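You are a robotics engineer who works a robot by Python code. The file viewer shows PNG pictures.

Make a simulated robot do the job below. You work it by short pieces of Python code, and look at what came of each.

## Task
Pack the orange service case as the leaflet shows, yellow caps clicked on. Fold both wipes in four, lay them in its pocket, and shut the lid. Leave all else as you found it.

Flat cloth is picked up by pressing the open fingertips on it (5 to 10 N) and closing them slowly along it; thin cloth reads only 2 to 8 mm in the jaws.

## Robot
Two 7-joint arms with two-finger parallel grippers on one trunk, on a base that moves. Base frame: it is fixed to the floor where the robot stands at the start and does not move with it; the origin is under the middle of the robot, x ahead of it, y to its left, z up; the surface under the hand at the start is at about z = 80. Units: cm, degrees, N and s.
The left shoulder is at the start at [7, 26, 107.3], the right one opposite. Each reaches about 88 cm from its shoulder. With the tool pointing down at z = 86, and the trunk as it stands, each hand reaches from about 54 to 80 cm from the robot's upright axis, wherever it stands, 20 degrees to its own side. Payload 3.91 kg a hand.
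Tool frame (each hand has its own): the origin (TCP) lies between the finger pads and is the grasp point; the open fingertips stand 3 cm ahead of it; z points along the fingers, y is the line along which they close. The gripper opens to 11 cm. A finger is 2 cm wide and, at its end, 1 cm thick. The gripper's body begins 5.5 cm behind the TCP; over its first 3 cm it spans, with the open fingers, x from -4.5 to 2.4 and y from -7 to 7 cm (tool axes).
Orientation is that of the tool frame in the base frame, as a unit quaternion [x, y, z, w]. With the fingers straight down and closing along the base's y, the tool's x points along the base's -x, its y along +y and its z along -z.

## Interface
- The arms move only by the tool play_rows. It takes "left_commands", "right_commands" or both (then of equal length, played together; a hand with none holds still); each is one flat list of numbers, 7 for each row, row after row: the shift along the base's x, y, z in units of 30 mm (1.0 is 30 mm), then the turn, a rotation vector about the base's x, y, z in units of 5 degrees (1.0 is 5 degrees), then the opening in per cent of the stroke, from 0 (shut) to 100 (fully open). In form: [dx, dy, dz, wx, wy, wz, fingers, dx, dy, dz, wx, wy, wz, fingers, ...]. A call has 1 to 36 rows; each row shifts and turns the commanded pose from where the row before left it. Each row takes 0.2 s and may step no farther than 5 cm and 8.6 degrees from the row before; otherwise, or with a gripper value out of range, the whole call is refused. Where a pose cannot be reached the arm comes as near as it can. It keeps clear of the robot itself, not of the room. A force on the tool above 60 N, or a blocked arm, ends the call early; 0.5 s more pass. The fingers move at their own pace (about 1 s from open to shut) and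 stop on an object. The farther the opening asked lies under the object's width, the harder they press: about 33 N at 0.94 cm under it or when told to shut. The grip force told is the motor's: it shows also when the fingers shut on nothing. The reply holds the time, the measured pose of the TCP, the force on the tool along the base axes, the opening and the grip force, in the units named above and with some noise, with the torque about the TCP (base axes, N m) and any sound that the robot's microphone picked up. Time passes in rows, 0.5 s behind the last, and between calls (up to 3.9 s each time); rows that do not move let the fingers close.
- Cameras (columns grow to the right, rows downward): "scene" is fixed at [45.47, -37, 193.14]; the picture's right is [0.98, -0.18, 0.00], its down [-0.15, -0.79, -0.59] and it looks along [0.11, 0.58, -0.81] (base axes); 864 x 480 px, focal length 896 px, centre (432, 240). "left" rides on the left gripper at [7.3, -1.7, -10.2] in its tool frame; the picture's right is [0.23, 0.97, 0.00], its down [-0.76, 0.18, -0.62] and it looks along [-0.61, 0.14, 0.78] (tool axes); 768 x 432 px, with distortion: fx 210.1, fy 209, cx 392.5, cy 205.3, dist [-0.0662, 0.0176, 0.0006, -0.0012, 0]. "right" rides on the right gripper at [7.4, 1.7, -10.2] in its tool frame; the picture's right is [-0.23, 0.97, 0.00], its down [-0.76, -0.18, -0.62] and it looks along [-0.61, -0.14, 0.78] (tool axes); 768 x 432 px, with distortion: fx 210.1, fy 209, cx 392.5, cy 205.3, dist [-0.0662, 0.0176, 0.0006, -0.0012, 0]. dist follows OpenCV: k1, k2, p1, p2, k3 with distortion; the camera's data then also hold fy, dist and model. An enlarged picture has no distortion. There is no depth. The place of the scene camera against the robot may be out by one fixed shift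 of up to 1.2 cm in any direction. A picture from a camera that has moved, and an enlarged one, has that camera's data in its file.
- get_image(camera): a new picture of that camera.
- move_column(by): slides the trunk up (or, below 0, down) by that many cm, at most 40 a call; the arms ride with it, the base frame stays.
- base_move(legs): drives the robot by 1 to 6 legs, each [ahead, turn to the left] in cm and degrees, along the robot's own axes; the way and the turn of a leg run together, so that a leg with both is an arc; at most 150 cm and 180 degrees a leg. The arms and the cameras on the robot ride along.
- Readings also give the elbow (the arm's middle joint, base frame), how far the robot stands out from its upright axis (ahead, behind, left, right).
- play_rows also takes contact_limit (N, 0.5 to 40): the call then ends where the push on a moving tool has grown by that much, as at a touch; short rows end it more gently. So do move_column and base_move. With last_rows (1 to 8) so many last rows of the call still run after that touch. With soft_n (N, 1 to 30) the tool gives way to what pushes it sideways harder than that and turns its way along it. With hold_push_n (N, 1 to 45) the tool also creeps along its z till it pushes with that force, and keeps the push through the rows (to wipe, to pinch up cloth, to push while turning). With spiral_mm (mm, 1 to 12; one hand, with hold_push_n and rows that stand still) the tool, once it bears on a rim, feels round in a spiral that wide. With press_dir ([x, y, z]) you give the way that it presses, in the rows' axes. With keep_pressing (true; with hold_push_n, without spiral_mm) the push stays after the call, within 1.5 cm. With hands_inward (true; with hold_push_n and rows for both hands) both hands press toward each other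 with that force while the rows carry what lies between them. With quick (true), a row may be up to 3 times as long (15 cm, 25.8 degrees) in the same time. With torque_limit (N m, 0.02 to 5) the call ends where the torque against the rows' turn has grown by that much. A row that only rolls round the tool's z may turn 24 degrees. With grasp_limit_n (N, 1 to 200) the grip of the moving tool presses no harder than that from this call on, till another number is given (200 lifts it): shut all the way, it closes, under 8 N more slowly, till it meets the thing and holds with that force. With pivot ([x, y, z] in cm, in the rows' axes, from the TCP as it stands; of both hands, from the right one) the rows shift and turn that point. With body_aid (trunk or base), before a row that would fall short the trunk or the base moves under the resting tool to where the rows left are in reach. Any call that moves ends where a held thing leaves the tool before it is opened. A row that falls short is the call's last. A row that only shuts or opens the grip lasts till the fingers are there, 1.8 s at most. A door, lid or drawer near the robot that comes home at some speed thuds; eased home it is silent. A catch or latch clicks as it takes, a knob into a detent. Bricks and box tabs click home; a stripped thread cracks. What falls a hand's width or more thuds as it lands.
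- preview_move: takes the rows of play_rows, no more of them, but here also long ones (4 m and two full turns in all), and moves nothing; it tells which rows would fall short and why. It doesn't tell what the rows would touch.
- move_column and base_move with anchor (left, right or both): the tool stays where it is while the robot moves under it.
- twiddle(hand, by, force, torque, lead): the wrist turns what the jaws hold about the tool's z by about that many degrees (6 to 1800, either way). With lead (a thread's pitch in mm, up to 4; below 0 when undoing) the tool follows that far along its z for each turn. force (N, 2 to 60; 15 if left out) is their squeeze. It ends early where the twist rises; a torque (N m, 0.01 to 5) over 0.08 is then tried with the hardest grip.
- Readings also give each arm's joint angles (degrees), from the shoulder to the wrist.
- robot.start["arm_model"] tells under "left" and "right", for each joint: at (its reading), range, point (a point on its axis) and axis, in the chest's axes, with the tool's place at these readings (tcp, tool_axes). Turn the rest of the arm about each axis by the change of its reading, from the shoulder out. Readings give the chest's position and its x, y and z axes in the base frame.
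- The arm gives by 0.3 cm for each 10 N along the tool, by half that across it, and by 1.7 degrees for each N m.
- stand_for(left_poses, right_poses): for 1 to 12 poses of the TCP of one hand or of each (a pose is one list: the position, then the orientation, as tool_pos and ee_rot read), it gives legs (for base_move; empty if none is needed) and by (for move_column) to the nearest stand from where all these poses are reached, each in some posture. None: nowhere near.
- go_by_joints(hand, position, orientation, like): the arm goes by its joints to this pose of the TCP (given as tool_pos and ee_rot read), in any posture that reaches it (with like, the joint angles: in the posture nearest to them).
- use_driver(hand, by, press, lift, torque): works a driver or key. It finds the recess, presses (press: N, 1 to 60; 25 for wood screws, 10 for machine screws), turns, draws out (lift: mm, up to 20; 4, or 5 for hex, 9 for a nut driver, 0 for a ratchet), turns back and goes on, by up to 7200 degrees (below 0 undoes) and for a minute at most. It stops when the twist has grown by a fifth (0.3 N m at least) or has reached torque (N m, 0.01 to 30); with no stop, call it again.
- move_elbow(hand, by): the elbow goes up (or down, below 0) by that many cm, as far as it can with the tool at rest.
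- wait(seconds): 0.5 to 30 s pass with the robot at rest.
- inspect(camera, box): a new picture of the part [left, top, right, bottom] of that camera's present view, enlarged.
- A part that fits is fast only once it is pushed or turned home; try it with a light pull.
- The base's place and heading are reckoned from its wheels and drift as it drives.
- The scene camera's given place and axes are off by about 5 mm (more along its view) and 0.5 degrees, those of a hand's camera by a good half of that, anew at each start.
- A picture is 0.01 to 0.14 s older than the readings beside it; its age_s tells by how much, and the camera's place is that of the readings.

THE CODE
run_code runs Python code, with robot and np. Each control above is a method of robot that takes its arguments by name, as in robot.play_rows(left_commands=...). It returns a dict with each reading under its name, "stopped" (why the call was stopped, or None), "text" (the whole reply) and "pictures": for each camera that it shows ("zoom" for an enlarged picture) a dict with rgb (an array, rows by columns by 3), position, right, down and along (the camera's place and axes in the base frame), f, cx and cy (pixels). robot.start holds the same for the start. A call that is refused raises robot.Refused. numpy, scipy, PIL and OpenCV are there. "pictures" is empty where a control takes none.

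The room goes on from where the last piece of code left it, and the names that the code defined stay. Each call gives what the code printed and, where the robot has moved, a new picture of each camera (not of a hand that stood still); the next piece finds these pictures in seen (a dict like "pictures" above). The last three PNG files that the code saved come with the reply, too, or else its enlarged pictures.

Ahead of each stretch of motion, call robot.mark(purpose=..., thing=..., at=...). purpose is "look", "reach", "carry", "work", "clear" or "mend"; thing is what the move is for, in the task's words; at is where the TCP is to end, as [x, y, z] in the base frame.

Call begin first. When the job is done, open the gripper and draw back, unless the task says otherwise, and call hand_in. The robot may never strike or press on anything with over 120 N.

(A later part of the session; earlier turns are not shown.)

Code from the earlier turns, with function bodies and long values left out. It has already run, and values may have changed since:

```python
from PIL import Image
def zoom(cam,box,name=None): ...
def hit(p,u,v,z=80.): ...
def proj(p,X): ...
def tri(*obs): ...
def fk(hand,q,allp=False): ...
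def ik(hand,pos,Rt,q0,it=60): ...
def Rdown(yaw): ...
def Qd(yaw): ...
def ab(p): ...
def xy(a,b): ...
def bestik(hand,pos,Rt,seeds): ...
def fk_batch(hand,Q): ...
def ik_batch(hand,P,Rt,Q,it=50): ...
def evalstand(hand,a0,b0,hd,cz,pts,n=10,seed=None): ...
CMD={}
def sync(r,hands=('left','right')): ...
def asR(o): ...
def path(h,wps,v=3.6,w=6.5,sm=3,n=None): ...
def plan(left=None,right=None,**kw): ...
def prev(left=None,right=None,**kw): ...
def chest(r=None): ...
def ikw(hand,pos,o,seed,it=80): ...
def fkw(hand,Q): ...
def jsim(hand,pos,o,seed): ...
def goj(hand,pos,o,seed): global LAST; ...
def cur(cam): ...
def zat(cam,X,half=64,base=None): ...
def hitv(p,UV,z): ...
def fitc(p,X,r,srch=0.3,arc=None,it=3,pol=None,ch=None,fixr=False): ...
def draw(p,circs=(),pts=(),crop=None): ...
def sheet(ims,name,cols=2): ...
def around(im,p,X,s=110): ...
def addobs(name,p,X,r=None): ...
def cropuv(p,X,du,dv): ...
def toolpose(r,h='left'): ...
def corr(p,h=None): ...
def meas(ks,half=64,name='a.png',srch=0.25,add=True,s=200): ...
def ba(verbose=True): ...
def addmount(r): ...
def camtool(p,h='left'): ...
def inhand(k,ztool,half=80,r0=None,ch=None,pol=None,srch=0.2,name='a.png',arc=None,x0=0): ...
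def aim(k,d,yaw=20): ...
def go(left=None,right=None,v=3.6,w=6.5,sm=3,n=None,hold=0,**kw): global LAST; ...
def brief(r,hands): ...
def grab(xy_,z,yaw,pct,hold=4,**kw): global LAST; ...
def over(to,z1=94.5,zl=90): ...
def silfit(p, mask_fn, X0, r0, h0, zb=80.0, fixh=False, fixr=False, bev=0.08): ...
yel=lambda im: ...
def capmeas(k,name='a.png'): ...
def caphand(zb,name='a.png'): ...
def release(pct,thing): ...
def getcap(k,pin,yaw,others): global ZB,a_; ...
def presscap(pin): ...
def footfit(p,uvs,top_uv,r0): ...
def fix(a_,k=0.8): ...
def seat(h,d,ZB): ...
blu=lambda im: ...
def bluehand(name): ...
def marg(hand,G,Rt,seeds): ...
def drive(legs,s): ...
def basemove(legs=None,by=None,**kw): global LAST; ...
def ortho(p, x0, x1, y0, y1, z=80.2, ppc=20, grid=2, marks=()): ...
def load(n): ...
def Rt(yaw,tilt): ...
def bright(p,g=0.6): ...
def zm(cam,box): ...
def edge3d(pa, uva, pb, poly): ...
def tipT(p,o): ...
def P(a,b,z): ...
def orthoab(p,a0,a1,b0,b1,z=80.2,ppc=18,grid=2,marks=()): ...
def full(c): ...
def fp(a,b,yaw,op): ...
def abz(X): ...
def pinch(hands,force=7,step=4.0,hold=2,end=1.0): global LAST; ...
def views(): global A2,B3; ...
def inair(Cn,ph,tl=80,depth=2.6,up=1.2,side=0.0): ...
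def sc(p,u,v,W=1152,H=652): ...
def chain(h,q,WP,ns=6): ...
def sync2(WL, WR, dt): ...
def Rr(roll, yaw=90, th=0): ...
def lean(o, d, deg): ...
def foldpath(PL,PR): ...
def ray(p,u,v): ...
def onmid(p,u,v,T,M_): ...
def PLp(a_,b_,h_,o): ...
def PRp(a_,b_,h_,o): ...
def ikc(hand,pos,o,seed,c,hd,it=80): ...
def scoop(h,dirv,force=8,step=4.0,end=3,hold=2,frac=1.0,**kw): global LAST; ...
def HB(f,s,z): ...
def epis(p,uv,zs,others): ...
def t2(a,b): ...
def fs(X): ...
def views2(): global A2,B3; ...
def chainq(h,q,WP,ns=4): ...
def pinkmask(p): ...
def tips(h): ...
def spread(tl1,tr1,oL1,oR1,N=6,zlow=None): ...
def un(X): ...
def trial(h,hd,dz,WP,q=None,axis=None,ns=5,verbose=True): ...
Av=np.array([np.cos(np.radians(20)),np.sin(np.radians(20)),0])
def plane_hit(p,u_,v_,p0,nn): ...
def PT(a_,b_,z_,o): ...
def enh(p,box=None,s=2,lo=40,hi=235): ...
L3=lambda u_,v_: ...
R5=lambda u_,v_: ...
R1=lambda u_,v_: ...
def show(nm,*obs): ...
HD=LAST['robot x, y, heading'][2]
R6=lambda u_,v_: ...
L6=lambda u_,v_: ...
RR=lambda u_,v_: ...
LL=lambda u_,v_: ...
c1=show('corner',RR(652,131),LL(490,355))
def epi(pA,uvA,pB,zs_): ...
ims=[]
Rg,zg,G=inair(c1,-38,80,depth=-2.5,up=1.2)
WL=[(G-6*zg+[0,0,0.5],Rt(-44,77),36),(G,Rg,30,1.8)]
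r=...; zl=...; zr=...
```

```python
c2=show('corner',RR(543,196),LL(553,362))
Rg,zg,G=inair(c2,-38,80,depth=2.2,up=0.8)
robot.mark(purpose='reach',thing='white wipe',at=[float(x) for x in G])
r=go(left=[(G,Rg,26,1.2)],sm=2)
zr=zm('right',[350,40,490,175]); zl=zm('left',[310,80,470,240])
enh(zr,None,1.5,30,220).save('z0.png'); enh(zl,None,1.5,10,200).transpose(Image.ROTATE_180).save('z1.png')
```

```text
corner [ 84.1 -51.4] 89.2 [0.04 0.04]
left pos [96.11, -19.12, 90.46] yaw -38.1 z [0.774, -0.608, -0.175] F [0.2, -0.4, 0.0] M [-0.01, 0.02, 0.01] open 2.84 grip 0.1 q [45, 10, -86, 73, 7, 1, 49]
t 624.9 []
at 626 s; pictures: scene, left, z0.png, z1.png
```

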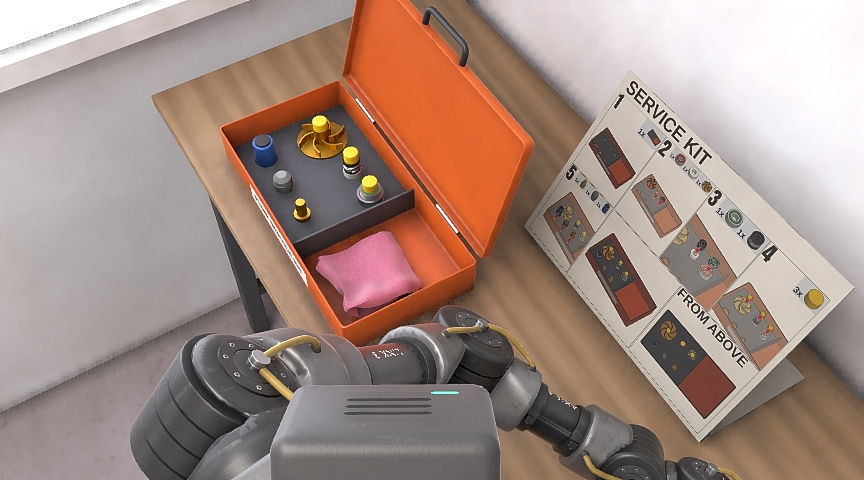

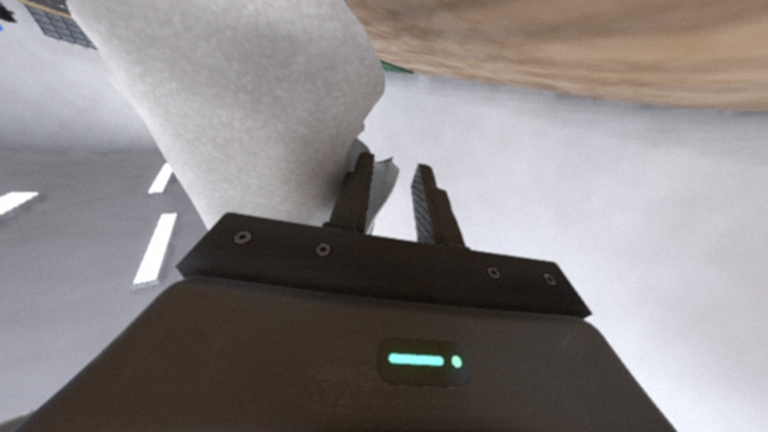

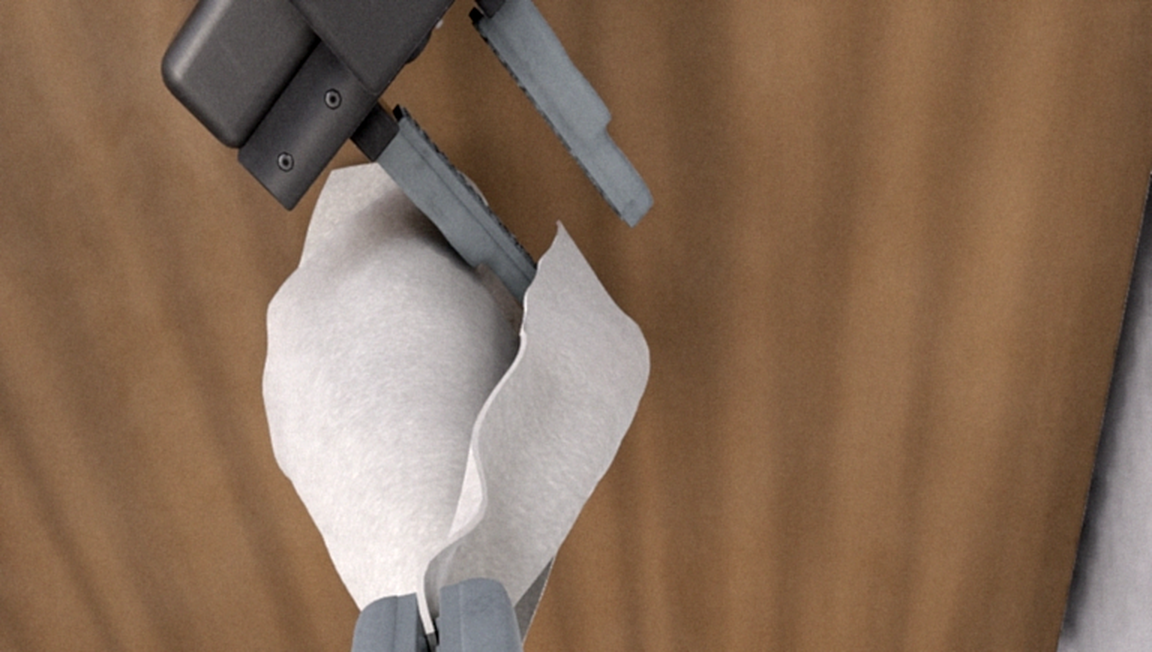

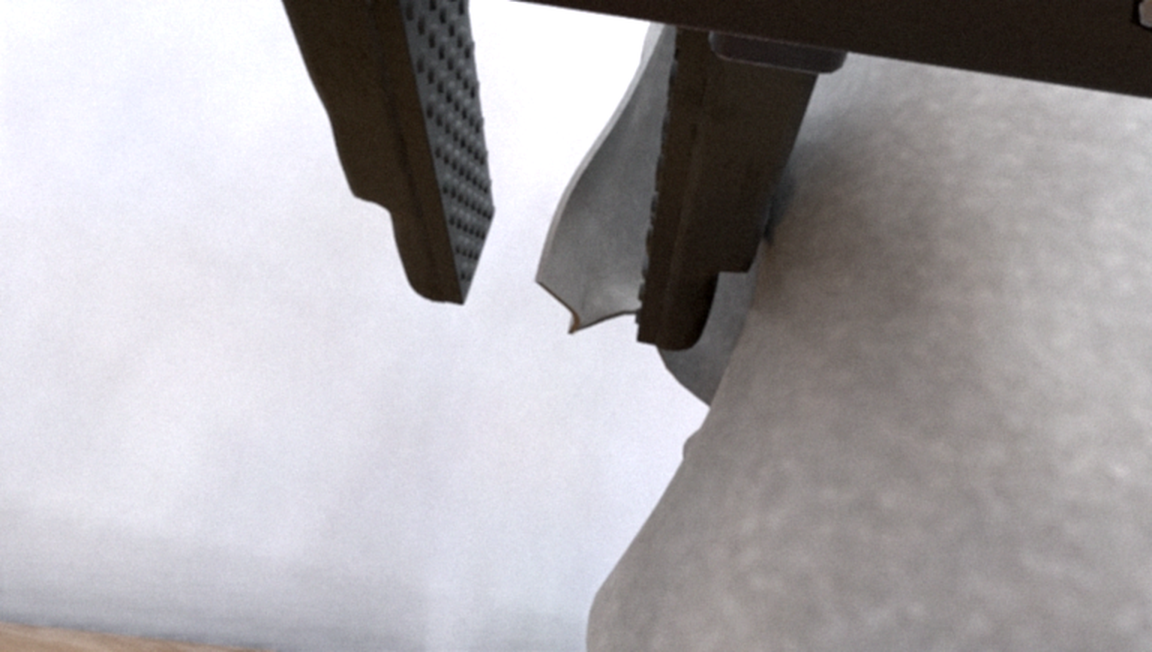

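```python
c3=show('corner',RR(559,222),LL(538,281))
T=CMD['left'][1].as_matrix(); print('tool',np.round((c3-tips('left'))@T,2))
c4=show('hem2',RR(625,318),LL(572,332)); print(np.round((c4-tips('left'))@T,2))
zr=zm('right',[350,40,490,175]); zl=zm('left',[310,80,470,240])
enh(zr,None,1.5,30,220).save('z0.png'); enh(zl,None,1.5,10,200).transpose(Image.ROTATE_180).save('z1.png')
```

```text
corner [ 84.7 -52.2] 89.2 [0.17 0.17]
tool [ 0.99  0.02 -1.12]
hem2 [ 86.5 -55.7] 89.5 [0.13 0.13]
[-0.01 -0.27  2.64]
at 626 s; pictures: z0.png, z1.png
```

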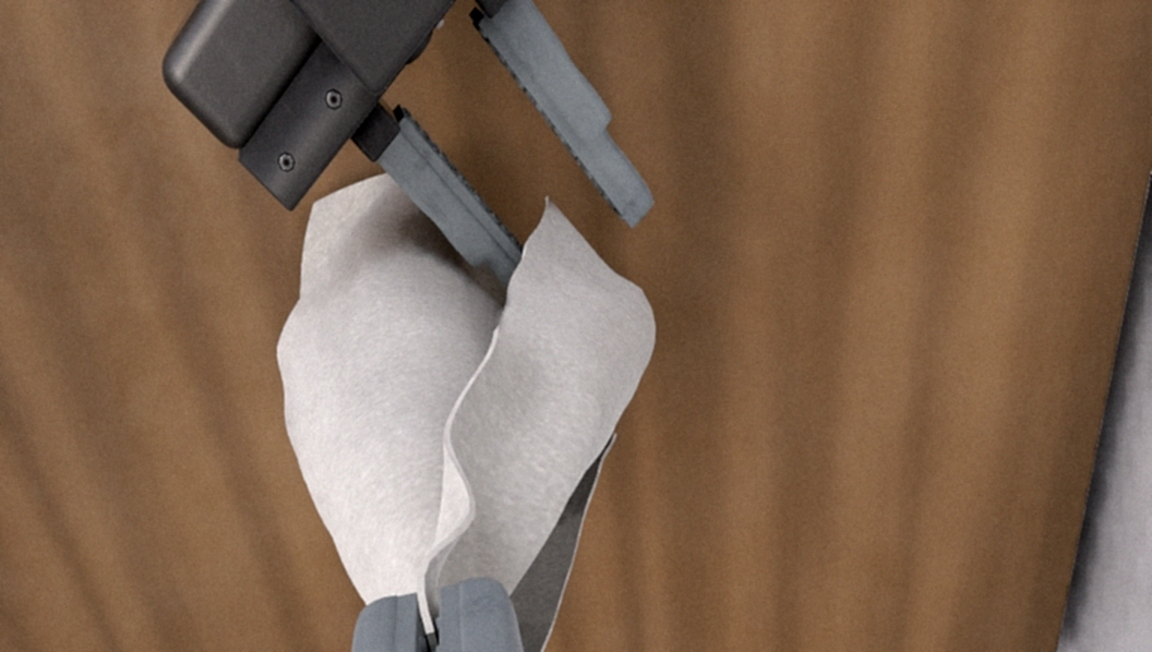

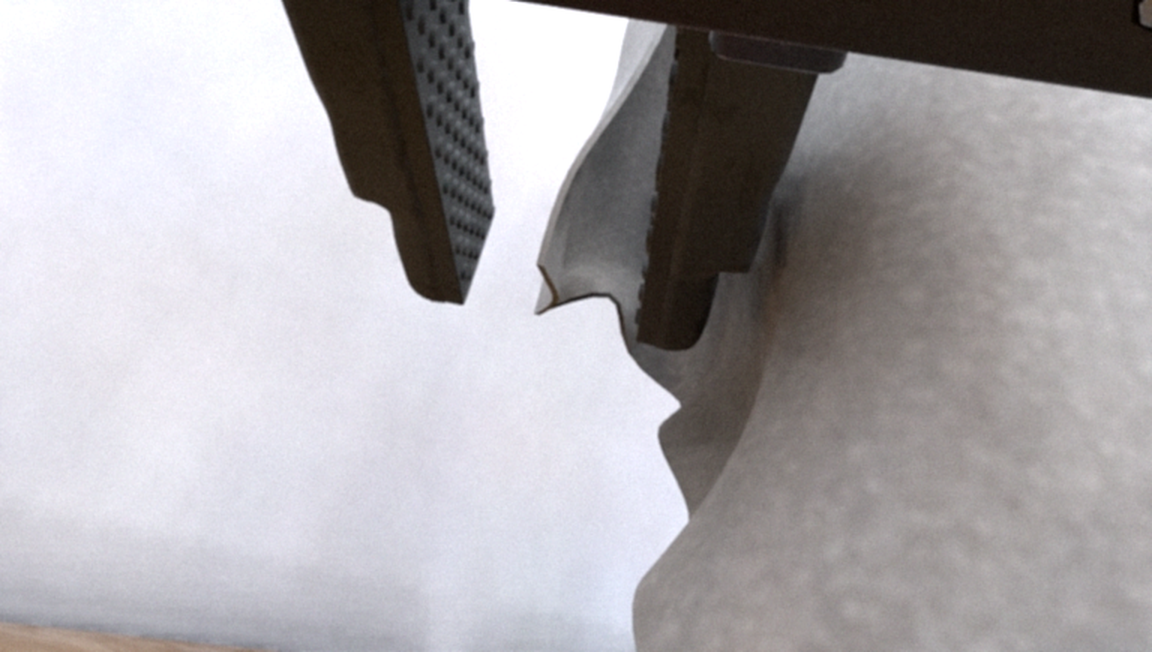

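```python
r=robot.play_rows(left_commands=[0,0,0,0,0,0,0]*2,grasp_limit_n=25); LAST=r; CMD['left'][2]=0; brief(r,['left'])
zr=zm('right',[350,40,490,175]); zl=zm('left',[310,80,470,240])
enh(zr,None,1.5,30,220).save('z0.png'); enh(zl,None,1.5,10,160).transpose(Image.ROTATE_180).save('z1.png')
print(np.linalg.norm(tips('left')-tips('right')))
```

```text
left pos [96.17, -19.13, 90.43] yaw -38.1 z [0.774, -0.607, -0.179] F [0.7, -0.4, 0.1] M [0.0, 0.04, -0.03] open 0.2 grip 32.9 q [45, 10, -86, 73, 7, 1, 49]
t 627.9 []
23.646156063844337
at 628 s; pictures: scene, left, z0.png, z1.png
```

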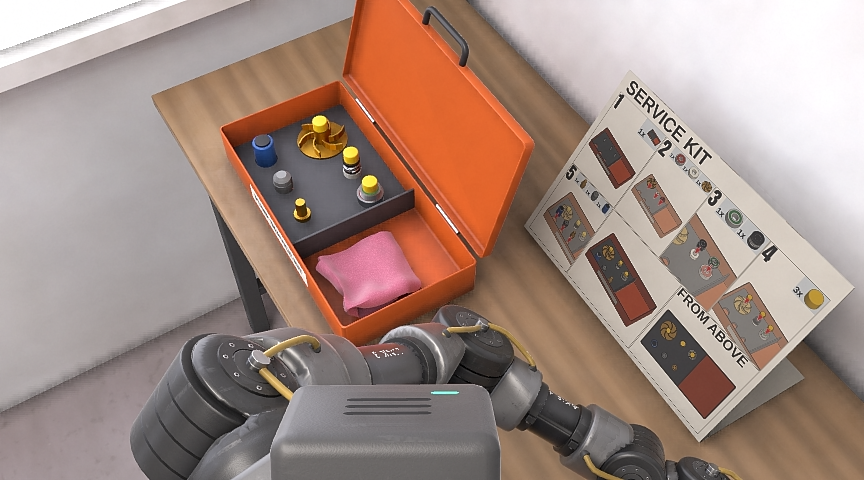

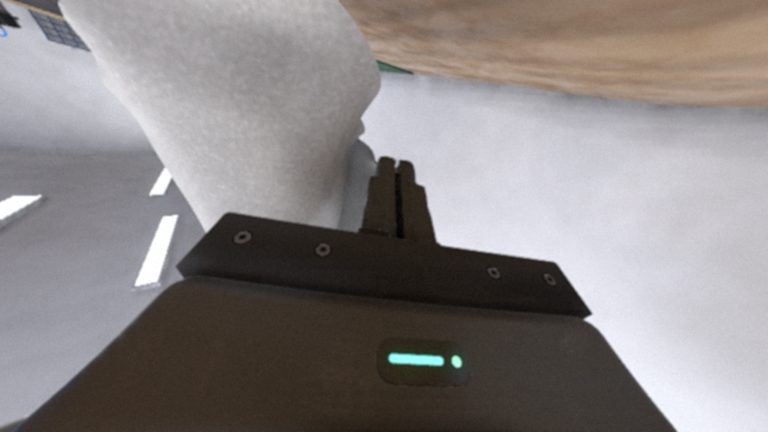

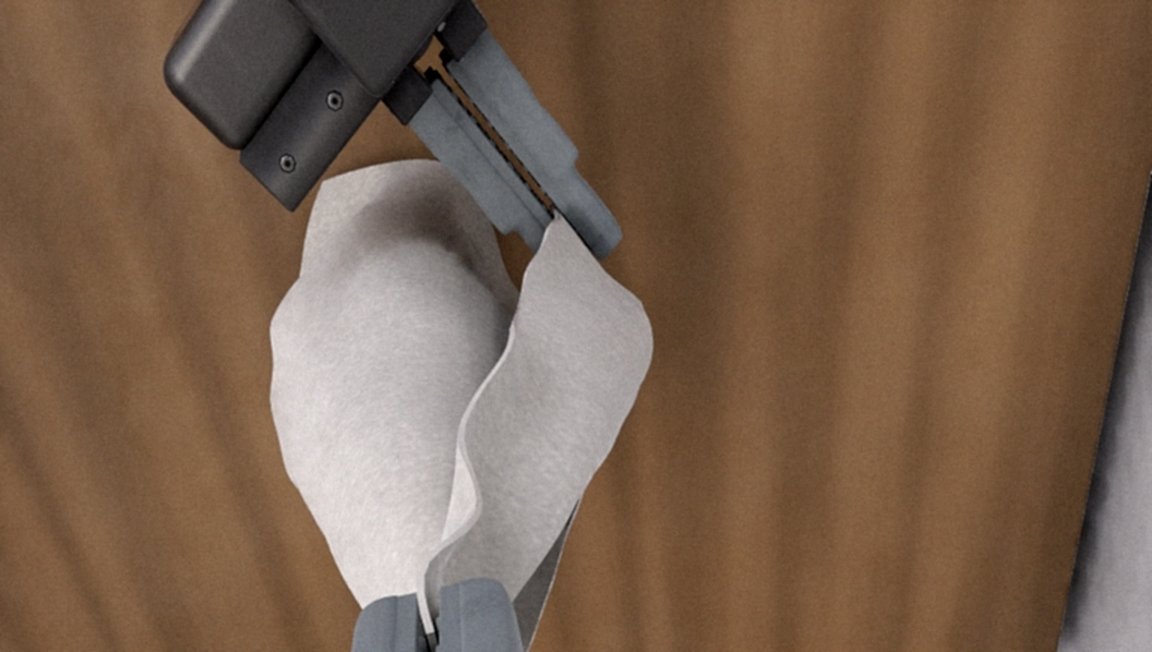

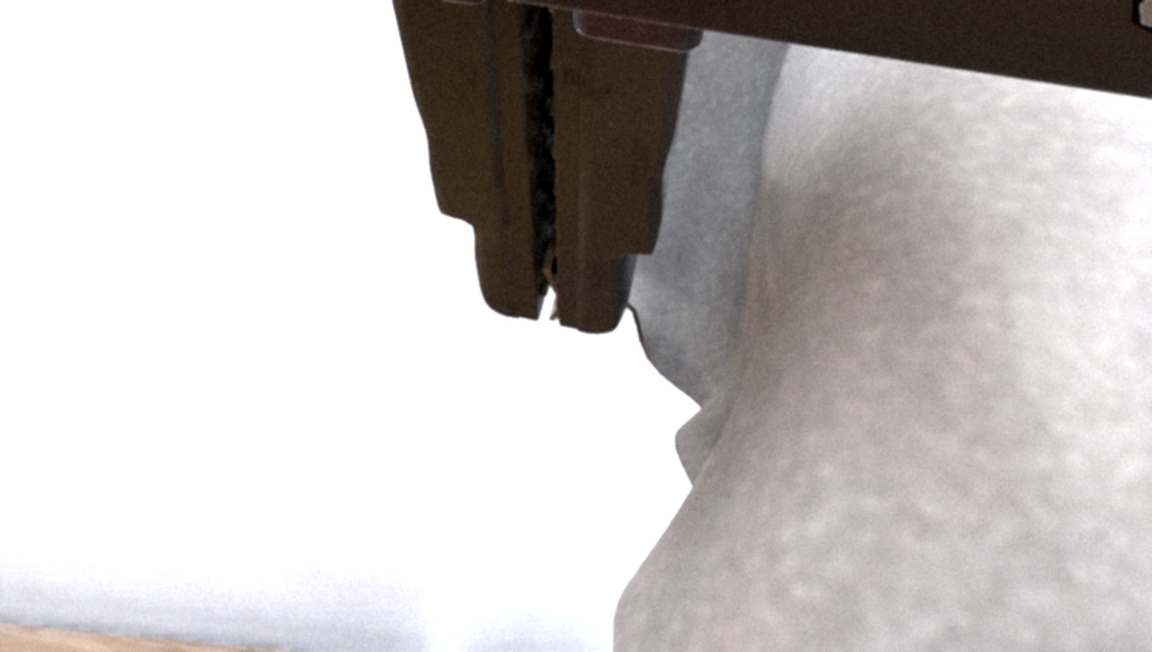

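```python
oL=Rt(-70,-6); oR=Rt(290,-62)
for a0,dz in ((82,0),(82,-6),(80,0)):
    print('a0',a0,'dz',dz)
    for h,o,b_ in (('left',oL,-41.6),('right',oR,-64.4)):
        WP=[(PT(a0,b_,109,o),o),(PT(a0-10,b_,93.5,o),o),(PT(a0-22,b_,87,o),o),(PT(a0-12,b_,87.6,o),o),(PT(a0-3.8,b_,81.6,lean(o,Av,18)),lean(o,Av,18)),(PT(a0,b_,81.4,lean(o,Av,18)),lean(o,Av,18))]
        trial(h,HD,dz,WP)
```

```text
a0 82 dz 0
hd 26.2 dz 0 start ab [ 83.7 -50.8] 90.49030818501389
    [ 82.  -41.9] 112.0 [117, -18, -125, 68, -65, 38, 78] 0.0 5.5
    [ 72.  -41.9] 96.5 [99, -13, -119, 90, -65, 9, 96] 0.0 7.5
    [ 60.  -41.9] 90.0 [88, -15, -120, 106, -68, -7, 114] 0.0 7.6
    [ 70.  -41.9] 90.6 [90, -13, -120, 88, -66, 1, 95] 0.0 8.5
    [ 79.1 -41.9] 84.4 [78, -23, -147, 30, -44, 61, 77] 7.16 0.0
    [ 82.9 -41.9] 84.2 [75, -23, -147, 14, -7, 79, 105] 18.09 0.0
hd 26.2 dz 0 start ab [ 80. -54.] 116.0
    [ 82. -67.] 110.4 [88, 66, -100, 100, -30, 41, -122] 0.0 26.4
    [ 72. -67.] 94.9 [61, 69, -98, 106, -19, 30, -137] 0.0 34.9
    [ 60. -67.] 88.4 [44, 73, -101, 114, -8, 22, -149] 0.0 22.7
    [ 70. -67.] 89.0 [54, 66, -100, 101, -13, 31, -142] 0.0 24.4
    [ 78.6 -67. ] 82.9 [58, 47, -105, 65, -20, 55, -130] 0.0 32.6
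    [ 82.4 -67. ] 82.7 [60, 41, -108, 53, -18, 62, -128] 0.0 39.2
a0 82 dz -6
hd 26.2 dz -6 start ab [ 83.7 -50.8] 84.49030818501389
    [ 82.  -41.9] 112.0 [124, -18, -127, 67, -64, 47, 77] 0.0 4.6
    [ 72.  -41.9] 96.5 [108, -12, -118, 94, -63, 16, 99] 0.0 7.2
    [ 60.  -41.9] 90.0 [98, -15, -116, 113, -66, 0, 120] 0.0 7.6
    [ 70.  -41.9] 90.6 [99, -13, -119, 94, -65, 8, 100] 0.0 8.5
    [ 79.1 -41.9] 84.4 [86, -23, -147, 38, -60, 53, 67] 5.25 0.0
    [ 82.9 -41.9] 84.2 [86, -23, -147, 29, -32, 72, 86] 11.03 0.0
hd 26.2 dz -6 start ab [ 80. -54.] 110.0
    [ 82. -67.] 110.4 [96, 67, -100, 102, -34, 43, -117] 0.0 26.3
    [ 72. -67.] 94.9 [68, 74, -97, 113, -23, 30, -132] 0.0 31.2
    [ 60. -67.] 88.4 [46, 79, -96, 123, -13, 20, -145] 0.0 20.9
    [ 70. -67.] 89.0 [54, 71, -90, 109, -21, 28, -139] 0.0 23.3
    [ 78.6 -67. ] 82.9 [62, 53, -100, 77, -28, 50, -130] 0.0 35.3
    [ 82.4 -67. ] 82.7 [65, 48, -104, 66, -26, 56, -128] 0.0 42.7
a0 80 dz 0
hd 26.2 dz 0 start ab [ 83.7 -50.8] 90.49030818501389
    [ 80.  -41.9] 112.0 [118, -16, -122, 75, -64, 35, 83] 0.0 7.4
    [ 70.  -41.9] 96.5 [99, -13, -119, 94, -65, 8, 100] 0.0 8.9
    [ 58.  -41.9] 90.0 [87, -16, -119, 109, -69, -9, 119] 0.0 6.6
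    [ 68.  -41.9] 90.6 [90, -13, -120, 92, -66, 0, 99] 0.0 7.6
    [ 77.1 -41.9] 84.4 [78, -23, -147, 34, -59, 49, 66] 5.28 0.0
    [ 80.9 -41.9] 84.2 [78, -23, -147, 25, -29, 69, 88] 12.58 0.0
hd 26.2 dz 0 start ab [ 80. -54.] 116.0
    [ 80. -67.] 110.4 [88, 69, -100, 104, -30, 39, -122] 0.0 26.5
    [ 70. -67.] 94.9 [60, 71, -98, 109, -18, 29, -138] 0.0 34.1
    [ 58. -67.] 88.4 [41, 74, -101, 116, -7, 21, -151] 0.0 20.9
    [ 68. -67.] 89.0 [52, 68, -100, 104, -13, 29, -143] 0.0 22.7
    [ 76.6 -67. ] 82.9 [56, 49, -104, 70, -20, 52, -131] 0.0 31.6
    [ 80.4 -67. ] 82.7 [59, 44, -106, 60, -19, 58, -130] 0.0 40.7
at 628 s; pictures: none, as the robot has not moved
```

```python
for a0,bL,tl in ((81,-33,-4),(81,-33,0),(80,-31,-4)):
    print('a0',a0,'bL',bL,'tl',tl)
    oL=Rt(-70,tl)
    for h,o,b_ in (('left',oL,bL),('right',oR,bL-22.8)):
        WP=[(PT(a0,b_,109,o),o),(PT(a0-10,b_,93.5,o),o),(PT(a0-22,b_,87,o),o),(PT(a0-12,b_,87.6,o),o),(PT(a0-3.8,b_,81.6,lean(o,Av,16)),lean(o,Av,16)),(PT(a0,b_,81.4,lean(o,Av,16)),lean(o,Av,16))]
        trial(h,HD,0,WP)
```

```text
a0 81 bL -33 tl -4
hd 26.2 dz 0 start ab [ 83.7 -50.8] 90.49030818501389
    [ 81.  -33.2] 112.0 [118, -3, -124, 85, -62, 30, 80] 0.0 20.4
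    [ 71.  -33.2] 96.5 [100, 1, -122, 104, -61, 3, 95] 0.0 21.9
    [ 59.  -33.2] 90.0 [89, -3, -124, 120, -64, -15, 114] 0.0 20.0
    [ 69.  -33.2] 90.6 [91, 0, -122, 103, -62, -5, 94] 0.0 20.7
    [ 78.  -33.2] 84.5 [80, -12, -129, 49, -67, 27, 57] 0.0 11.4
    [ 81.8 -33.2] 84.3 [77, -21, -147, 29, -60, 49, 55] 1.89 0.0
hd 26.2 dz 0 start ab [ 80. -54.] 116.0
    [ 81.  -58.4] 110.4 [86, 59, -98, 107, -26, 29, -114] 0.0 27.1
    [ 71.  -58.4] 94.9 [59, 61, -96, 112, -17, 17, -132] 0.0 31.5
    [ 59.  -58.4] 88.4 [41, 64, -98, 120, -7, 7, -147] 0.0 24.3
    [ 69.  -58.4] 89.0 [51, 59, -96, 107, -13, 17, -139] 0.0 26.5
    [ 77.6 -58.4] 83.0 [55, 43, -99, 74, -20, 41, -128] 0.0 35.7
    [ 81.4 -58.4] 82.8 [58, 38, -102, 64, -19, 48, -127] 0.0 43.9
a0 81 bL -33 tl 0
hd 26.2 dz 0 start ab [ 83.7 -50.8] 90.49030818501389
    [ 81. -33.] 112.0 [118, 1, -122, 87, -60, 29, 80] 0.0 23.9
    [ 71. -33.] 96.5 [99, 4, -120, 106, -59, 1, 93] 0.0 24.8
    [ 59. -33.] 90.0 [88, 1, -123, 122, -62, -18, 111] 0.0 21.8
    [ 69. -33.] 90.6 [90, 4, -121, 104, -60, -7, 92] 0.0 22.6
    [ 78. -33.] 84.5 [80, -8, -126, 52, -65, 26, 58] 0.0 15.1
    [ 81.8 -33. ] 84.3 [78, -17, -142, 32, -61, 44, 53] 0.0 5.4
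hd 26.2 dz 0 start ab [ 80. -54.] 116.0
    [ 81.  -58.4] 110.4 [86, 59, -98, 107, -26, 29, -114] 0.0 27.1
    [ 71.  -58.4] 94.9 [59, 61, -96, 112, -17, 17, -132] 0.0 31.5
    [ 59.  -58.4] 88.4 [41, 64, -98, 120, -7, 7, -147] 0.0 24.3
    [ 69.  -58.4] 89.0 [51, 59, -96, 107, -13, 17, -139] 0.0 26.5
    [ 77.6 -58.4] 83.0 [55, 43, -99, 74, -20, 41, -128] 0.0 35.7
    [ 81.4 -58.4] 82.8 [58, 38, -102, 64, -19, 48, -127] 0.0 43.9
a0 80 bL -31 tl -4
hd 26.2 dz 0 start ab [ 83.7 -50.8] 90.49030818501389
    [ 80.  -31.2] 112.0 [119, 1, -124, 90, -61, 29, 81] 0.0 22.6
    [ 70.  -31.2] 96.5 [101, 3, -122, 108, -61, 1, 96] 0.0 23.1
    [ 58.  -31.2] 90.0 [89, -1, -125, 124, -64, -18, 115] 0.0 19.9
    [ 68.  -31.2] 90.6 [92, 3, -123, 107, -62, -7, 95] 0.0 20.7
    [ 77.  -31.2] 84.5 [81, -7, -127, 56, -66, 23, 60] 0.0 16.1
    [ 80.8 -31.2] 84.3 [78, -15, -137, 35, -67, 37, 50] 0.0 7.8
hd 26.2 dz 0 start ab [ 80. -54.] 116.0
    [ 80.  -56.4] 110.4 [85, 58, -97, 110, -25, 25, -113] 0.0 27.3
    [ 70.  -56.4] 94.9 [58, 60, -95, 114, -17, 13, -132] 0.0 29.1
    [ 58.  -56.4] 88.4 [39, 61, -97, 121, -7, 3, -147] 0.0 22.6
    [ 68.  -56.4] 89.0 [49, 57, -95, 109, -13, 13, -139] 0.0 24.7
    [ 76.6 -56.4] 83.0 [54, 42, -98, 77, -20, 37, -128] 0.0 36.0
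    [ 80.4 -56.4] 82.8 [57, 38, -100, 67, -20, 44, -127] 0.0 44.4
at 628 s; pictures: none, as the robot has not moved
```

```python
oL=asR(-70); oR=Rt(290,-62)
WL,WR=spread(P(80,-32,108.3),P(80,-54.8,109.3),oL,oR,N=7)
for a_,b_ in zip(WL,WR):
    tl=a_[0]+3*a_[1].as_matrix()[:,2]; tr=b_[0]+3*b_[1].as_matrix()[:,2]; print(np.round(ab(tl),1),round(tl[2],1),np.round(ab(tr),1),round(tr[2],1),round(np.linalg.norm(tl-tr),2))
WL,WR=sync2(WL,WR,2.6)
r=prev(left=WL,right=WR,w=8)
if 'every row' in r['text']:
    robot.mark(purpose='work',thing='white wipe',at=[float(x) for x in WL[-1][0]])
    r=go(left=WL,right=WR,w=8)
    pl=full('left'); pr=full('right'); bright(pl,0.8).save('l0.png'); bright(pr,0.8).save('r0.png')
```

```text
[ 84.8 -49.4] 91.5 [ 79.8 -55. ] 113.6 23.35
[ 84.2 -45.6] 93.5 [ 79.6 -55.8] 113.7 23.06
[ 83.5 -42.2] 95.9 [ 79.6 -56.4] 113.3 22.82
[ 82.7 -39. ] 98.6 [ 79.6 -56.6] 112.7 22.82
[ 81.8 -36.2] 101.6 [ 79.7 -56.5] 111.8 22.82
[ 80.9 -33.8] 104.9 [ 79.8 -55.9] 110.6 22.82
[ 80. -32.] 108.3 [ 80.  -54.8] 109.3 22.82
{'left': 21, 'right': 21} every row is in reach
left pos [86.22, -2.75, 111.27] yaw -69.8 z [-0.0, 0.003, -1.0] F [0.2, -0.6, -0.1] M [0.06, 0.02, 0.03] open 0.2 grip 33.2 q [112, 5, -112, 89, -71, 22, 77]
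right pos [94.87, -26.71, 110.67] yaw -70.1 z [-0.302, 0.831, -0.467] F [-1.5, -0.5, 0.4] M [-0.04, -0.11, -0.2] open 0.17 grip 32.9 q [92, 58, -107, 110, -20, 27, -111]
t 632.9 []
at 634 s; pictures: scene, right, left, l0.png, r0.png
```

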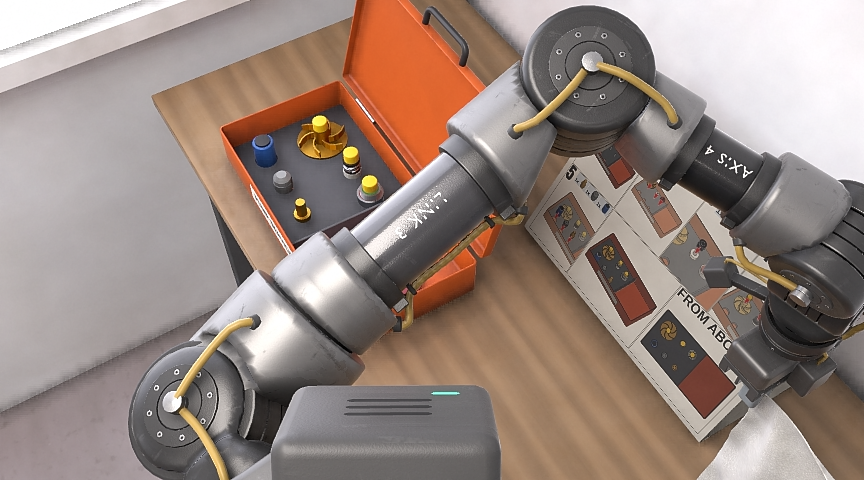

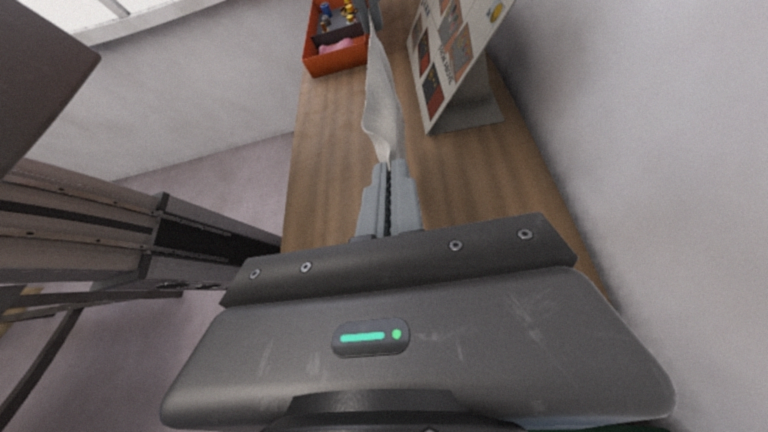

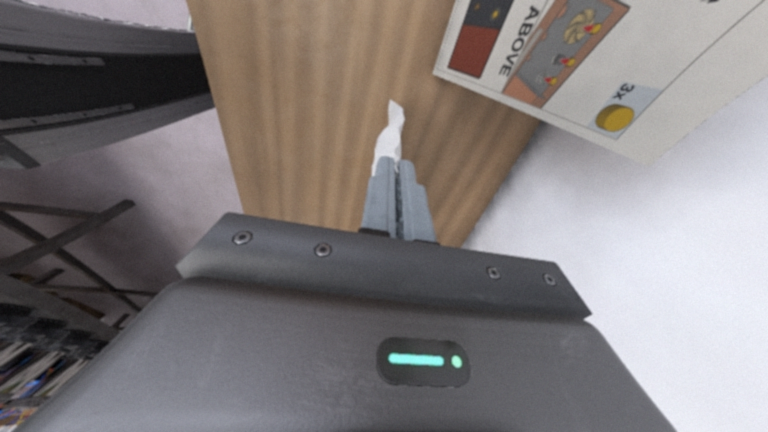

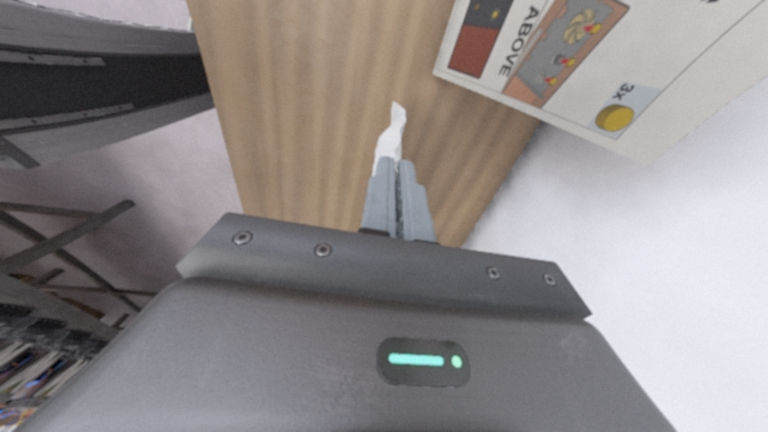

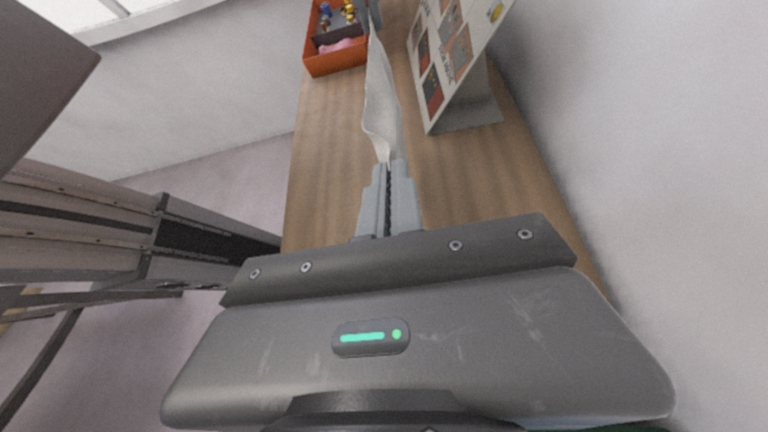

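```python
zl=zm('left',[340,85,450,185]); zr=zm('right',[300,10,470,190]); zs=zm('scene',[680,360,860,480])
enh(zl,None,1.5,30,240).save('z0.png'); enh(zr,None,1.5,30,220).save('z1.png'); bright(zs,1).save('z2.png')
```

```text
at 634 s; pictures: z0.png, z1.png, z2.png
```

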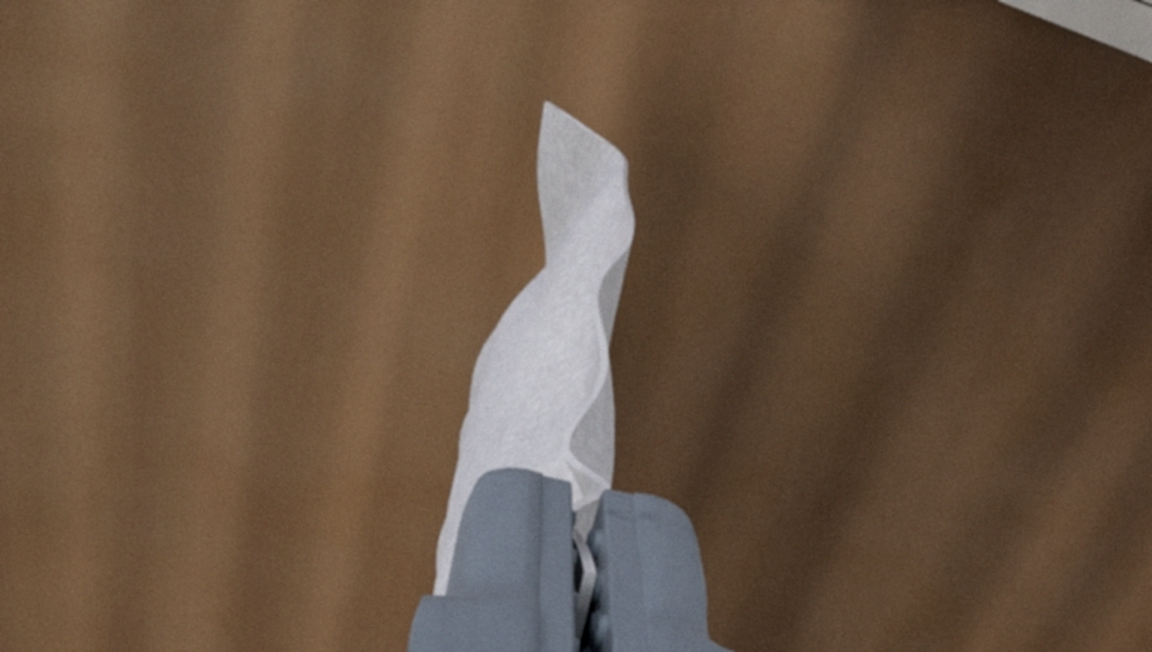

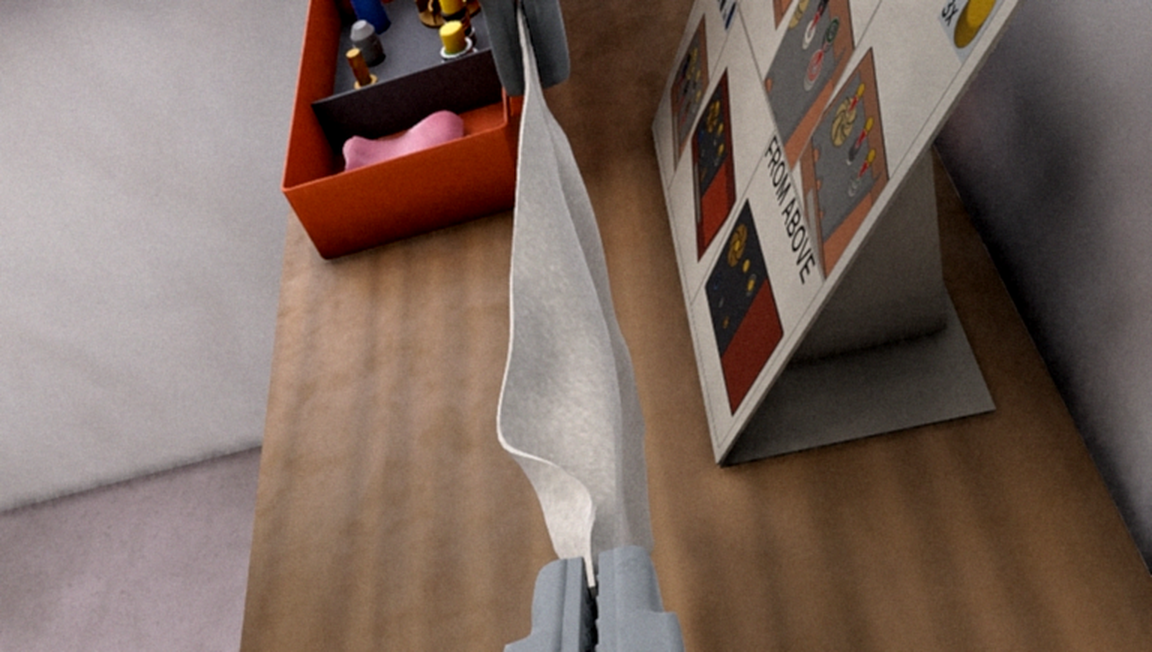

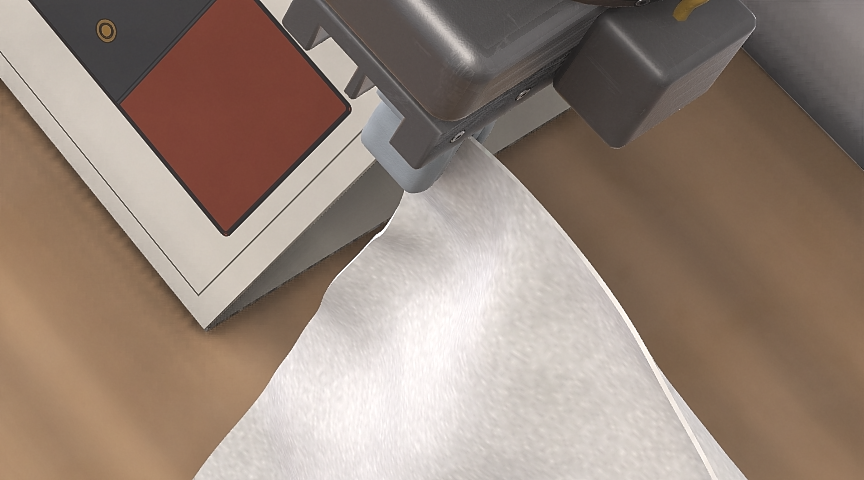

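```python
prof=[(80.5,103.2,1.0,1.8),(77.3,101.2,1.0,1.7),(73.5,98,1.0,2.0),(68.5,93.3,0.9,2.2),(63,89,0.7,2.2),(58.3,87,0.5,1.8)]
WL=[(PT(a_,-31.8,z_,oL),oL,0,v_) for a_,z_,d_,v_ in prof]; WR=[(PT(a_,-54.95,z_+d_,oR),oR,0,v_) for a_,z_,d_,v_ in prof]
r=prev(left=WL,right=WR)
if 'every row' in r['text']:
    robot.mark(purpose='work',thing='white wipe',at=[float(x) for x in WL[-1][0]])
    r=go(left=WL,right=WR)
    pl=full('left'); pr=full('right'); ps=full('scene')
    orthoab(pl,52,88,-62,-24,z=80.2,ppc=18).save('o0.png'); orthoab(pr,52,88,-62,-24,z=80.2,ppc=18).save('o1.png')
```

```text
{'left': 19, 'right': 19} every row is in reach
left pos [65.68, -9.99, 89.92] yaw -69.8 z [-0.0, 0.003, -1.0] F [0.5, -0.8, 0.0] M [0.09, 0.06, 0.03] open 0.2 grip 33.2 q [87, 4, -121, 124, -65, -20, 112]
right pos [74.5, -34.23, 88.84] yaw -70.0 z [-0.302, 0.831, -0.468] F [-1.4, -0.4, 0.5] M [-0.03, -0.09, -0.18] open 0.17 grip 32.8 q [56, 61, -120, 122, 5, 5, -145]
t 638.4 []
at 638 s; pictures: scene, right, left, o0.png, o1.png
```

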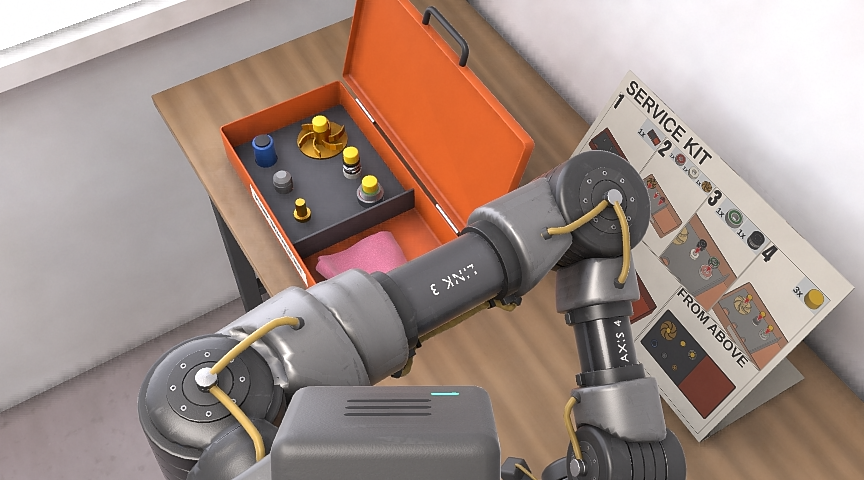

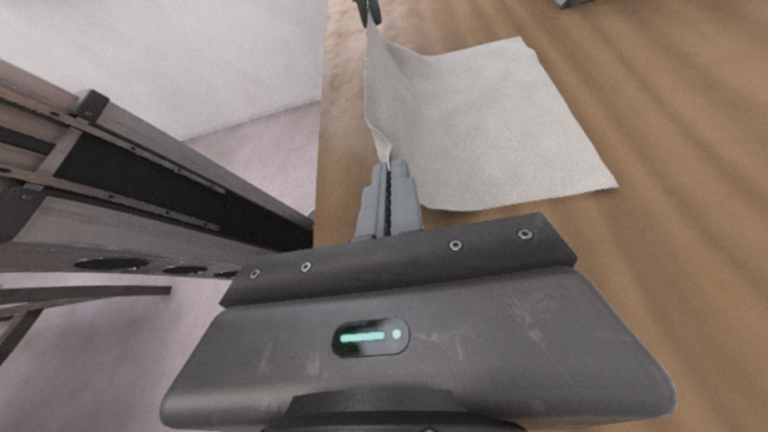

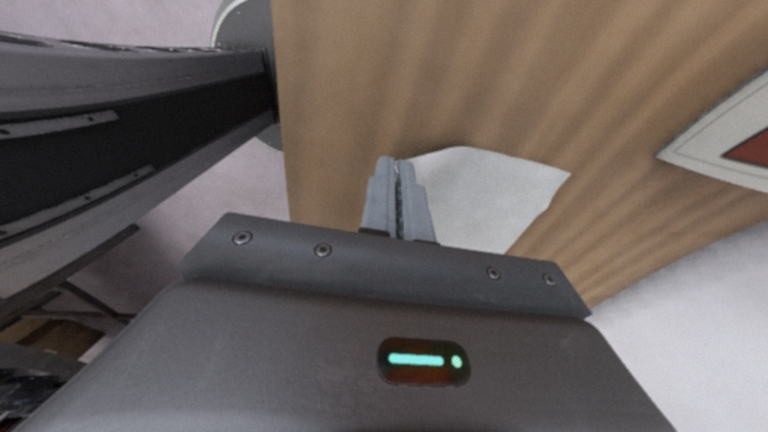

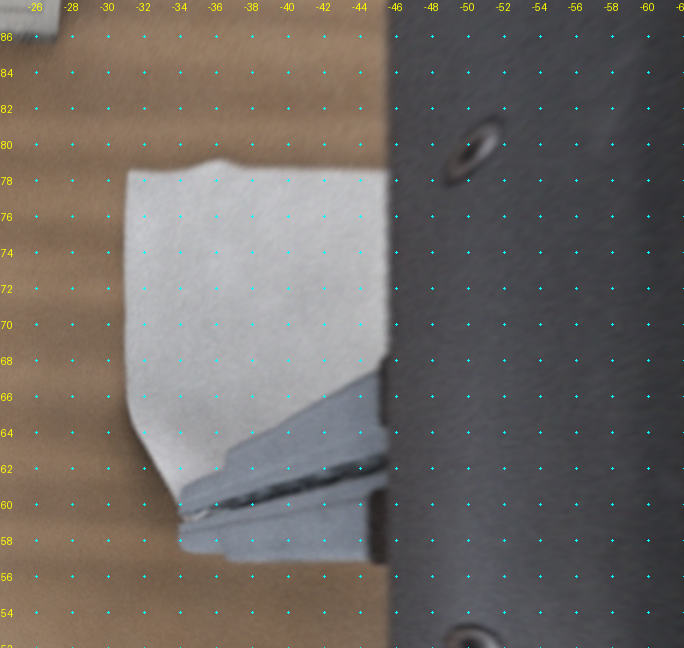

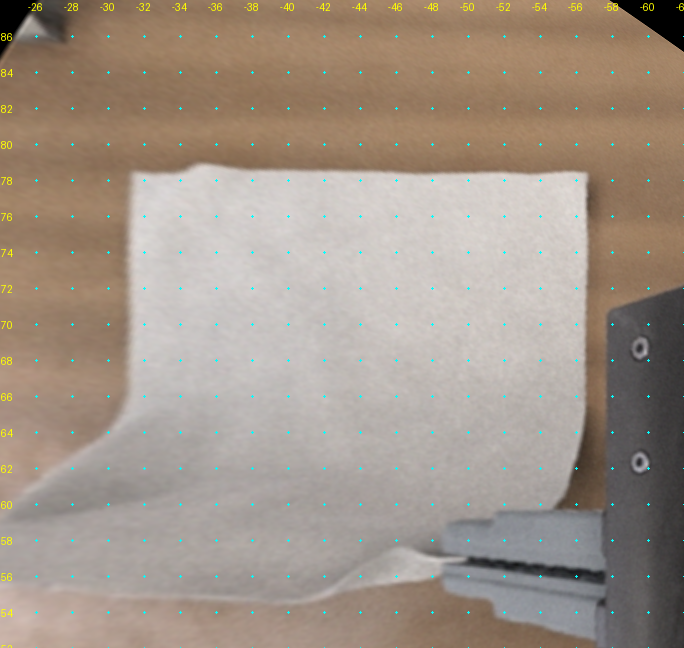

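```python
A0=78.5
prof=[(-15,8.6,4,-60,2.0,0.7),(-10,7.8,9,-56,2.0,0.7),(-6,5.0,14,-52,1.7,0.6),(-1.9,1.6,17,-50,1.2,0.0)]
WL=[];WR=[]
for i,(u_,h_,l_,t_,v_,dh) in enumerate(prof):
    ol=lean(oL,Av,l_); orr=lean(Rt(290,t_),Av,l_); du=0.7*(i+1)/4
    WL.append((PT(A0+u_,-31.9,80+h_,ol),ol,0,v_)); WR.append((PT(A0+u_+du,-55.1,80+h_+dh,orr),orr,0,v_))
WL,WR=sync2(WL,WR,[3,3,3,4.5])
r=prev(left=WL,right=WR,sm=2)
if 'every row' in r['text']:
    robot.mark(purpose='work',thing='white wipe',at=[float(x) for x in WL[-1][0]])
    r=go(left=WL,right=WR,sm=2)
    pl=full('left'); pr=full('right')
    zl=zm('left',[250,70,500,240]); zr=zm('right',[240,0,500,200])
    enh(zl,None,1.3,30,240).save('z0.png'); enh(zr,None,1.3,30,220).save('z1.png')
    orthoab(pr,58,86,-62,-24,z=80.3,ppc=18).save('o1.png')
```

```text
{'left': 15, 'right': 15} every row is in reach
left pos [83.7, -3.52, 84.4] yaw -69.9 z [-0.266, -0.101, -0.959] F [0.2, -0.9, 0.0] M [0.09, -0.01, -0.02] open 0.2 grip 33.1 q [82, -6, -128, 57, -61, 27, 61]
right pos [92.83, -27.3, 83.45] yaw -70.0 z [-0.436, 0.656, -0.616] F [-1.3, -0.4, 0.7] M [0.0, -0.15, -0.12] open 0.17 grip 33.1 q [68, 39, -116, 79, -17, 34, -119]
t 641.9 []
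at 642 s; pictures: scene, right, left, z0.png, z1.png, o1.png
```

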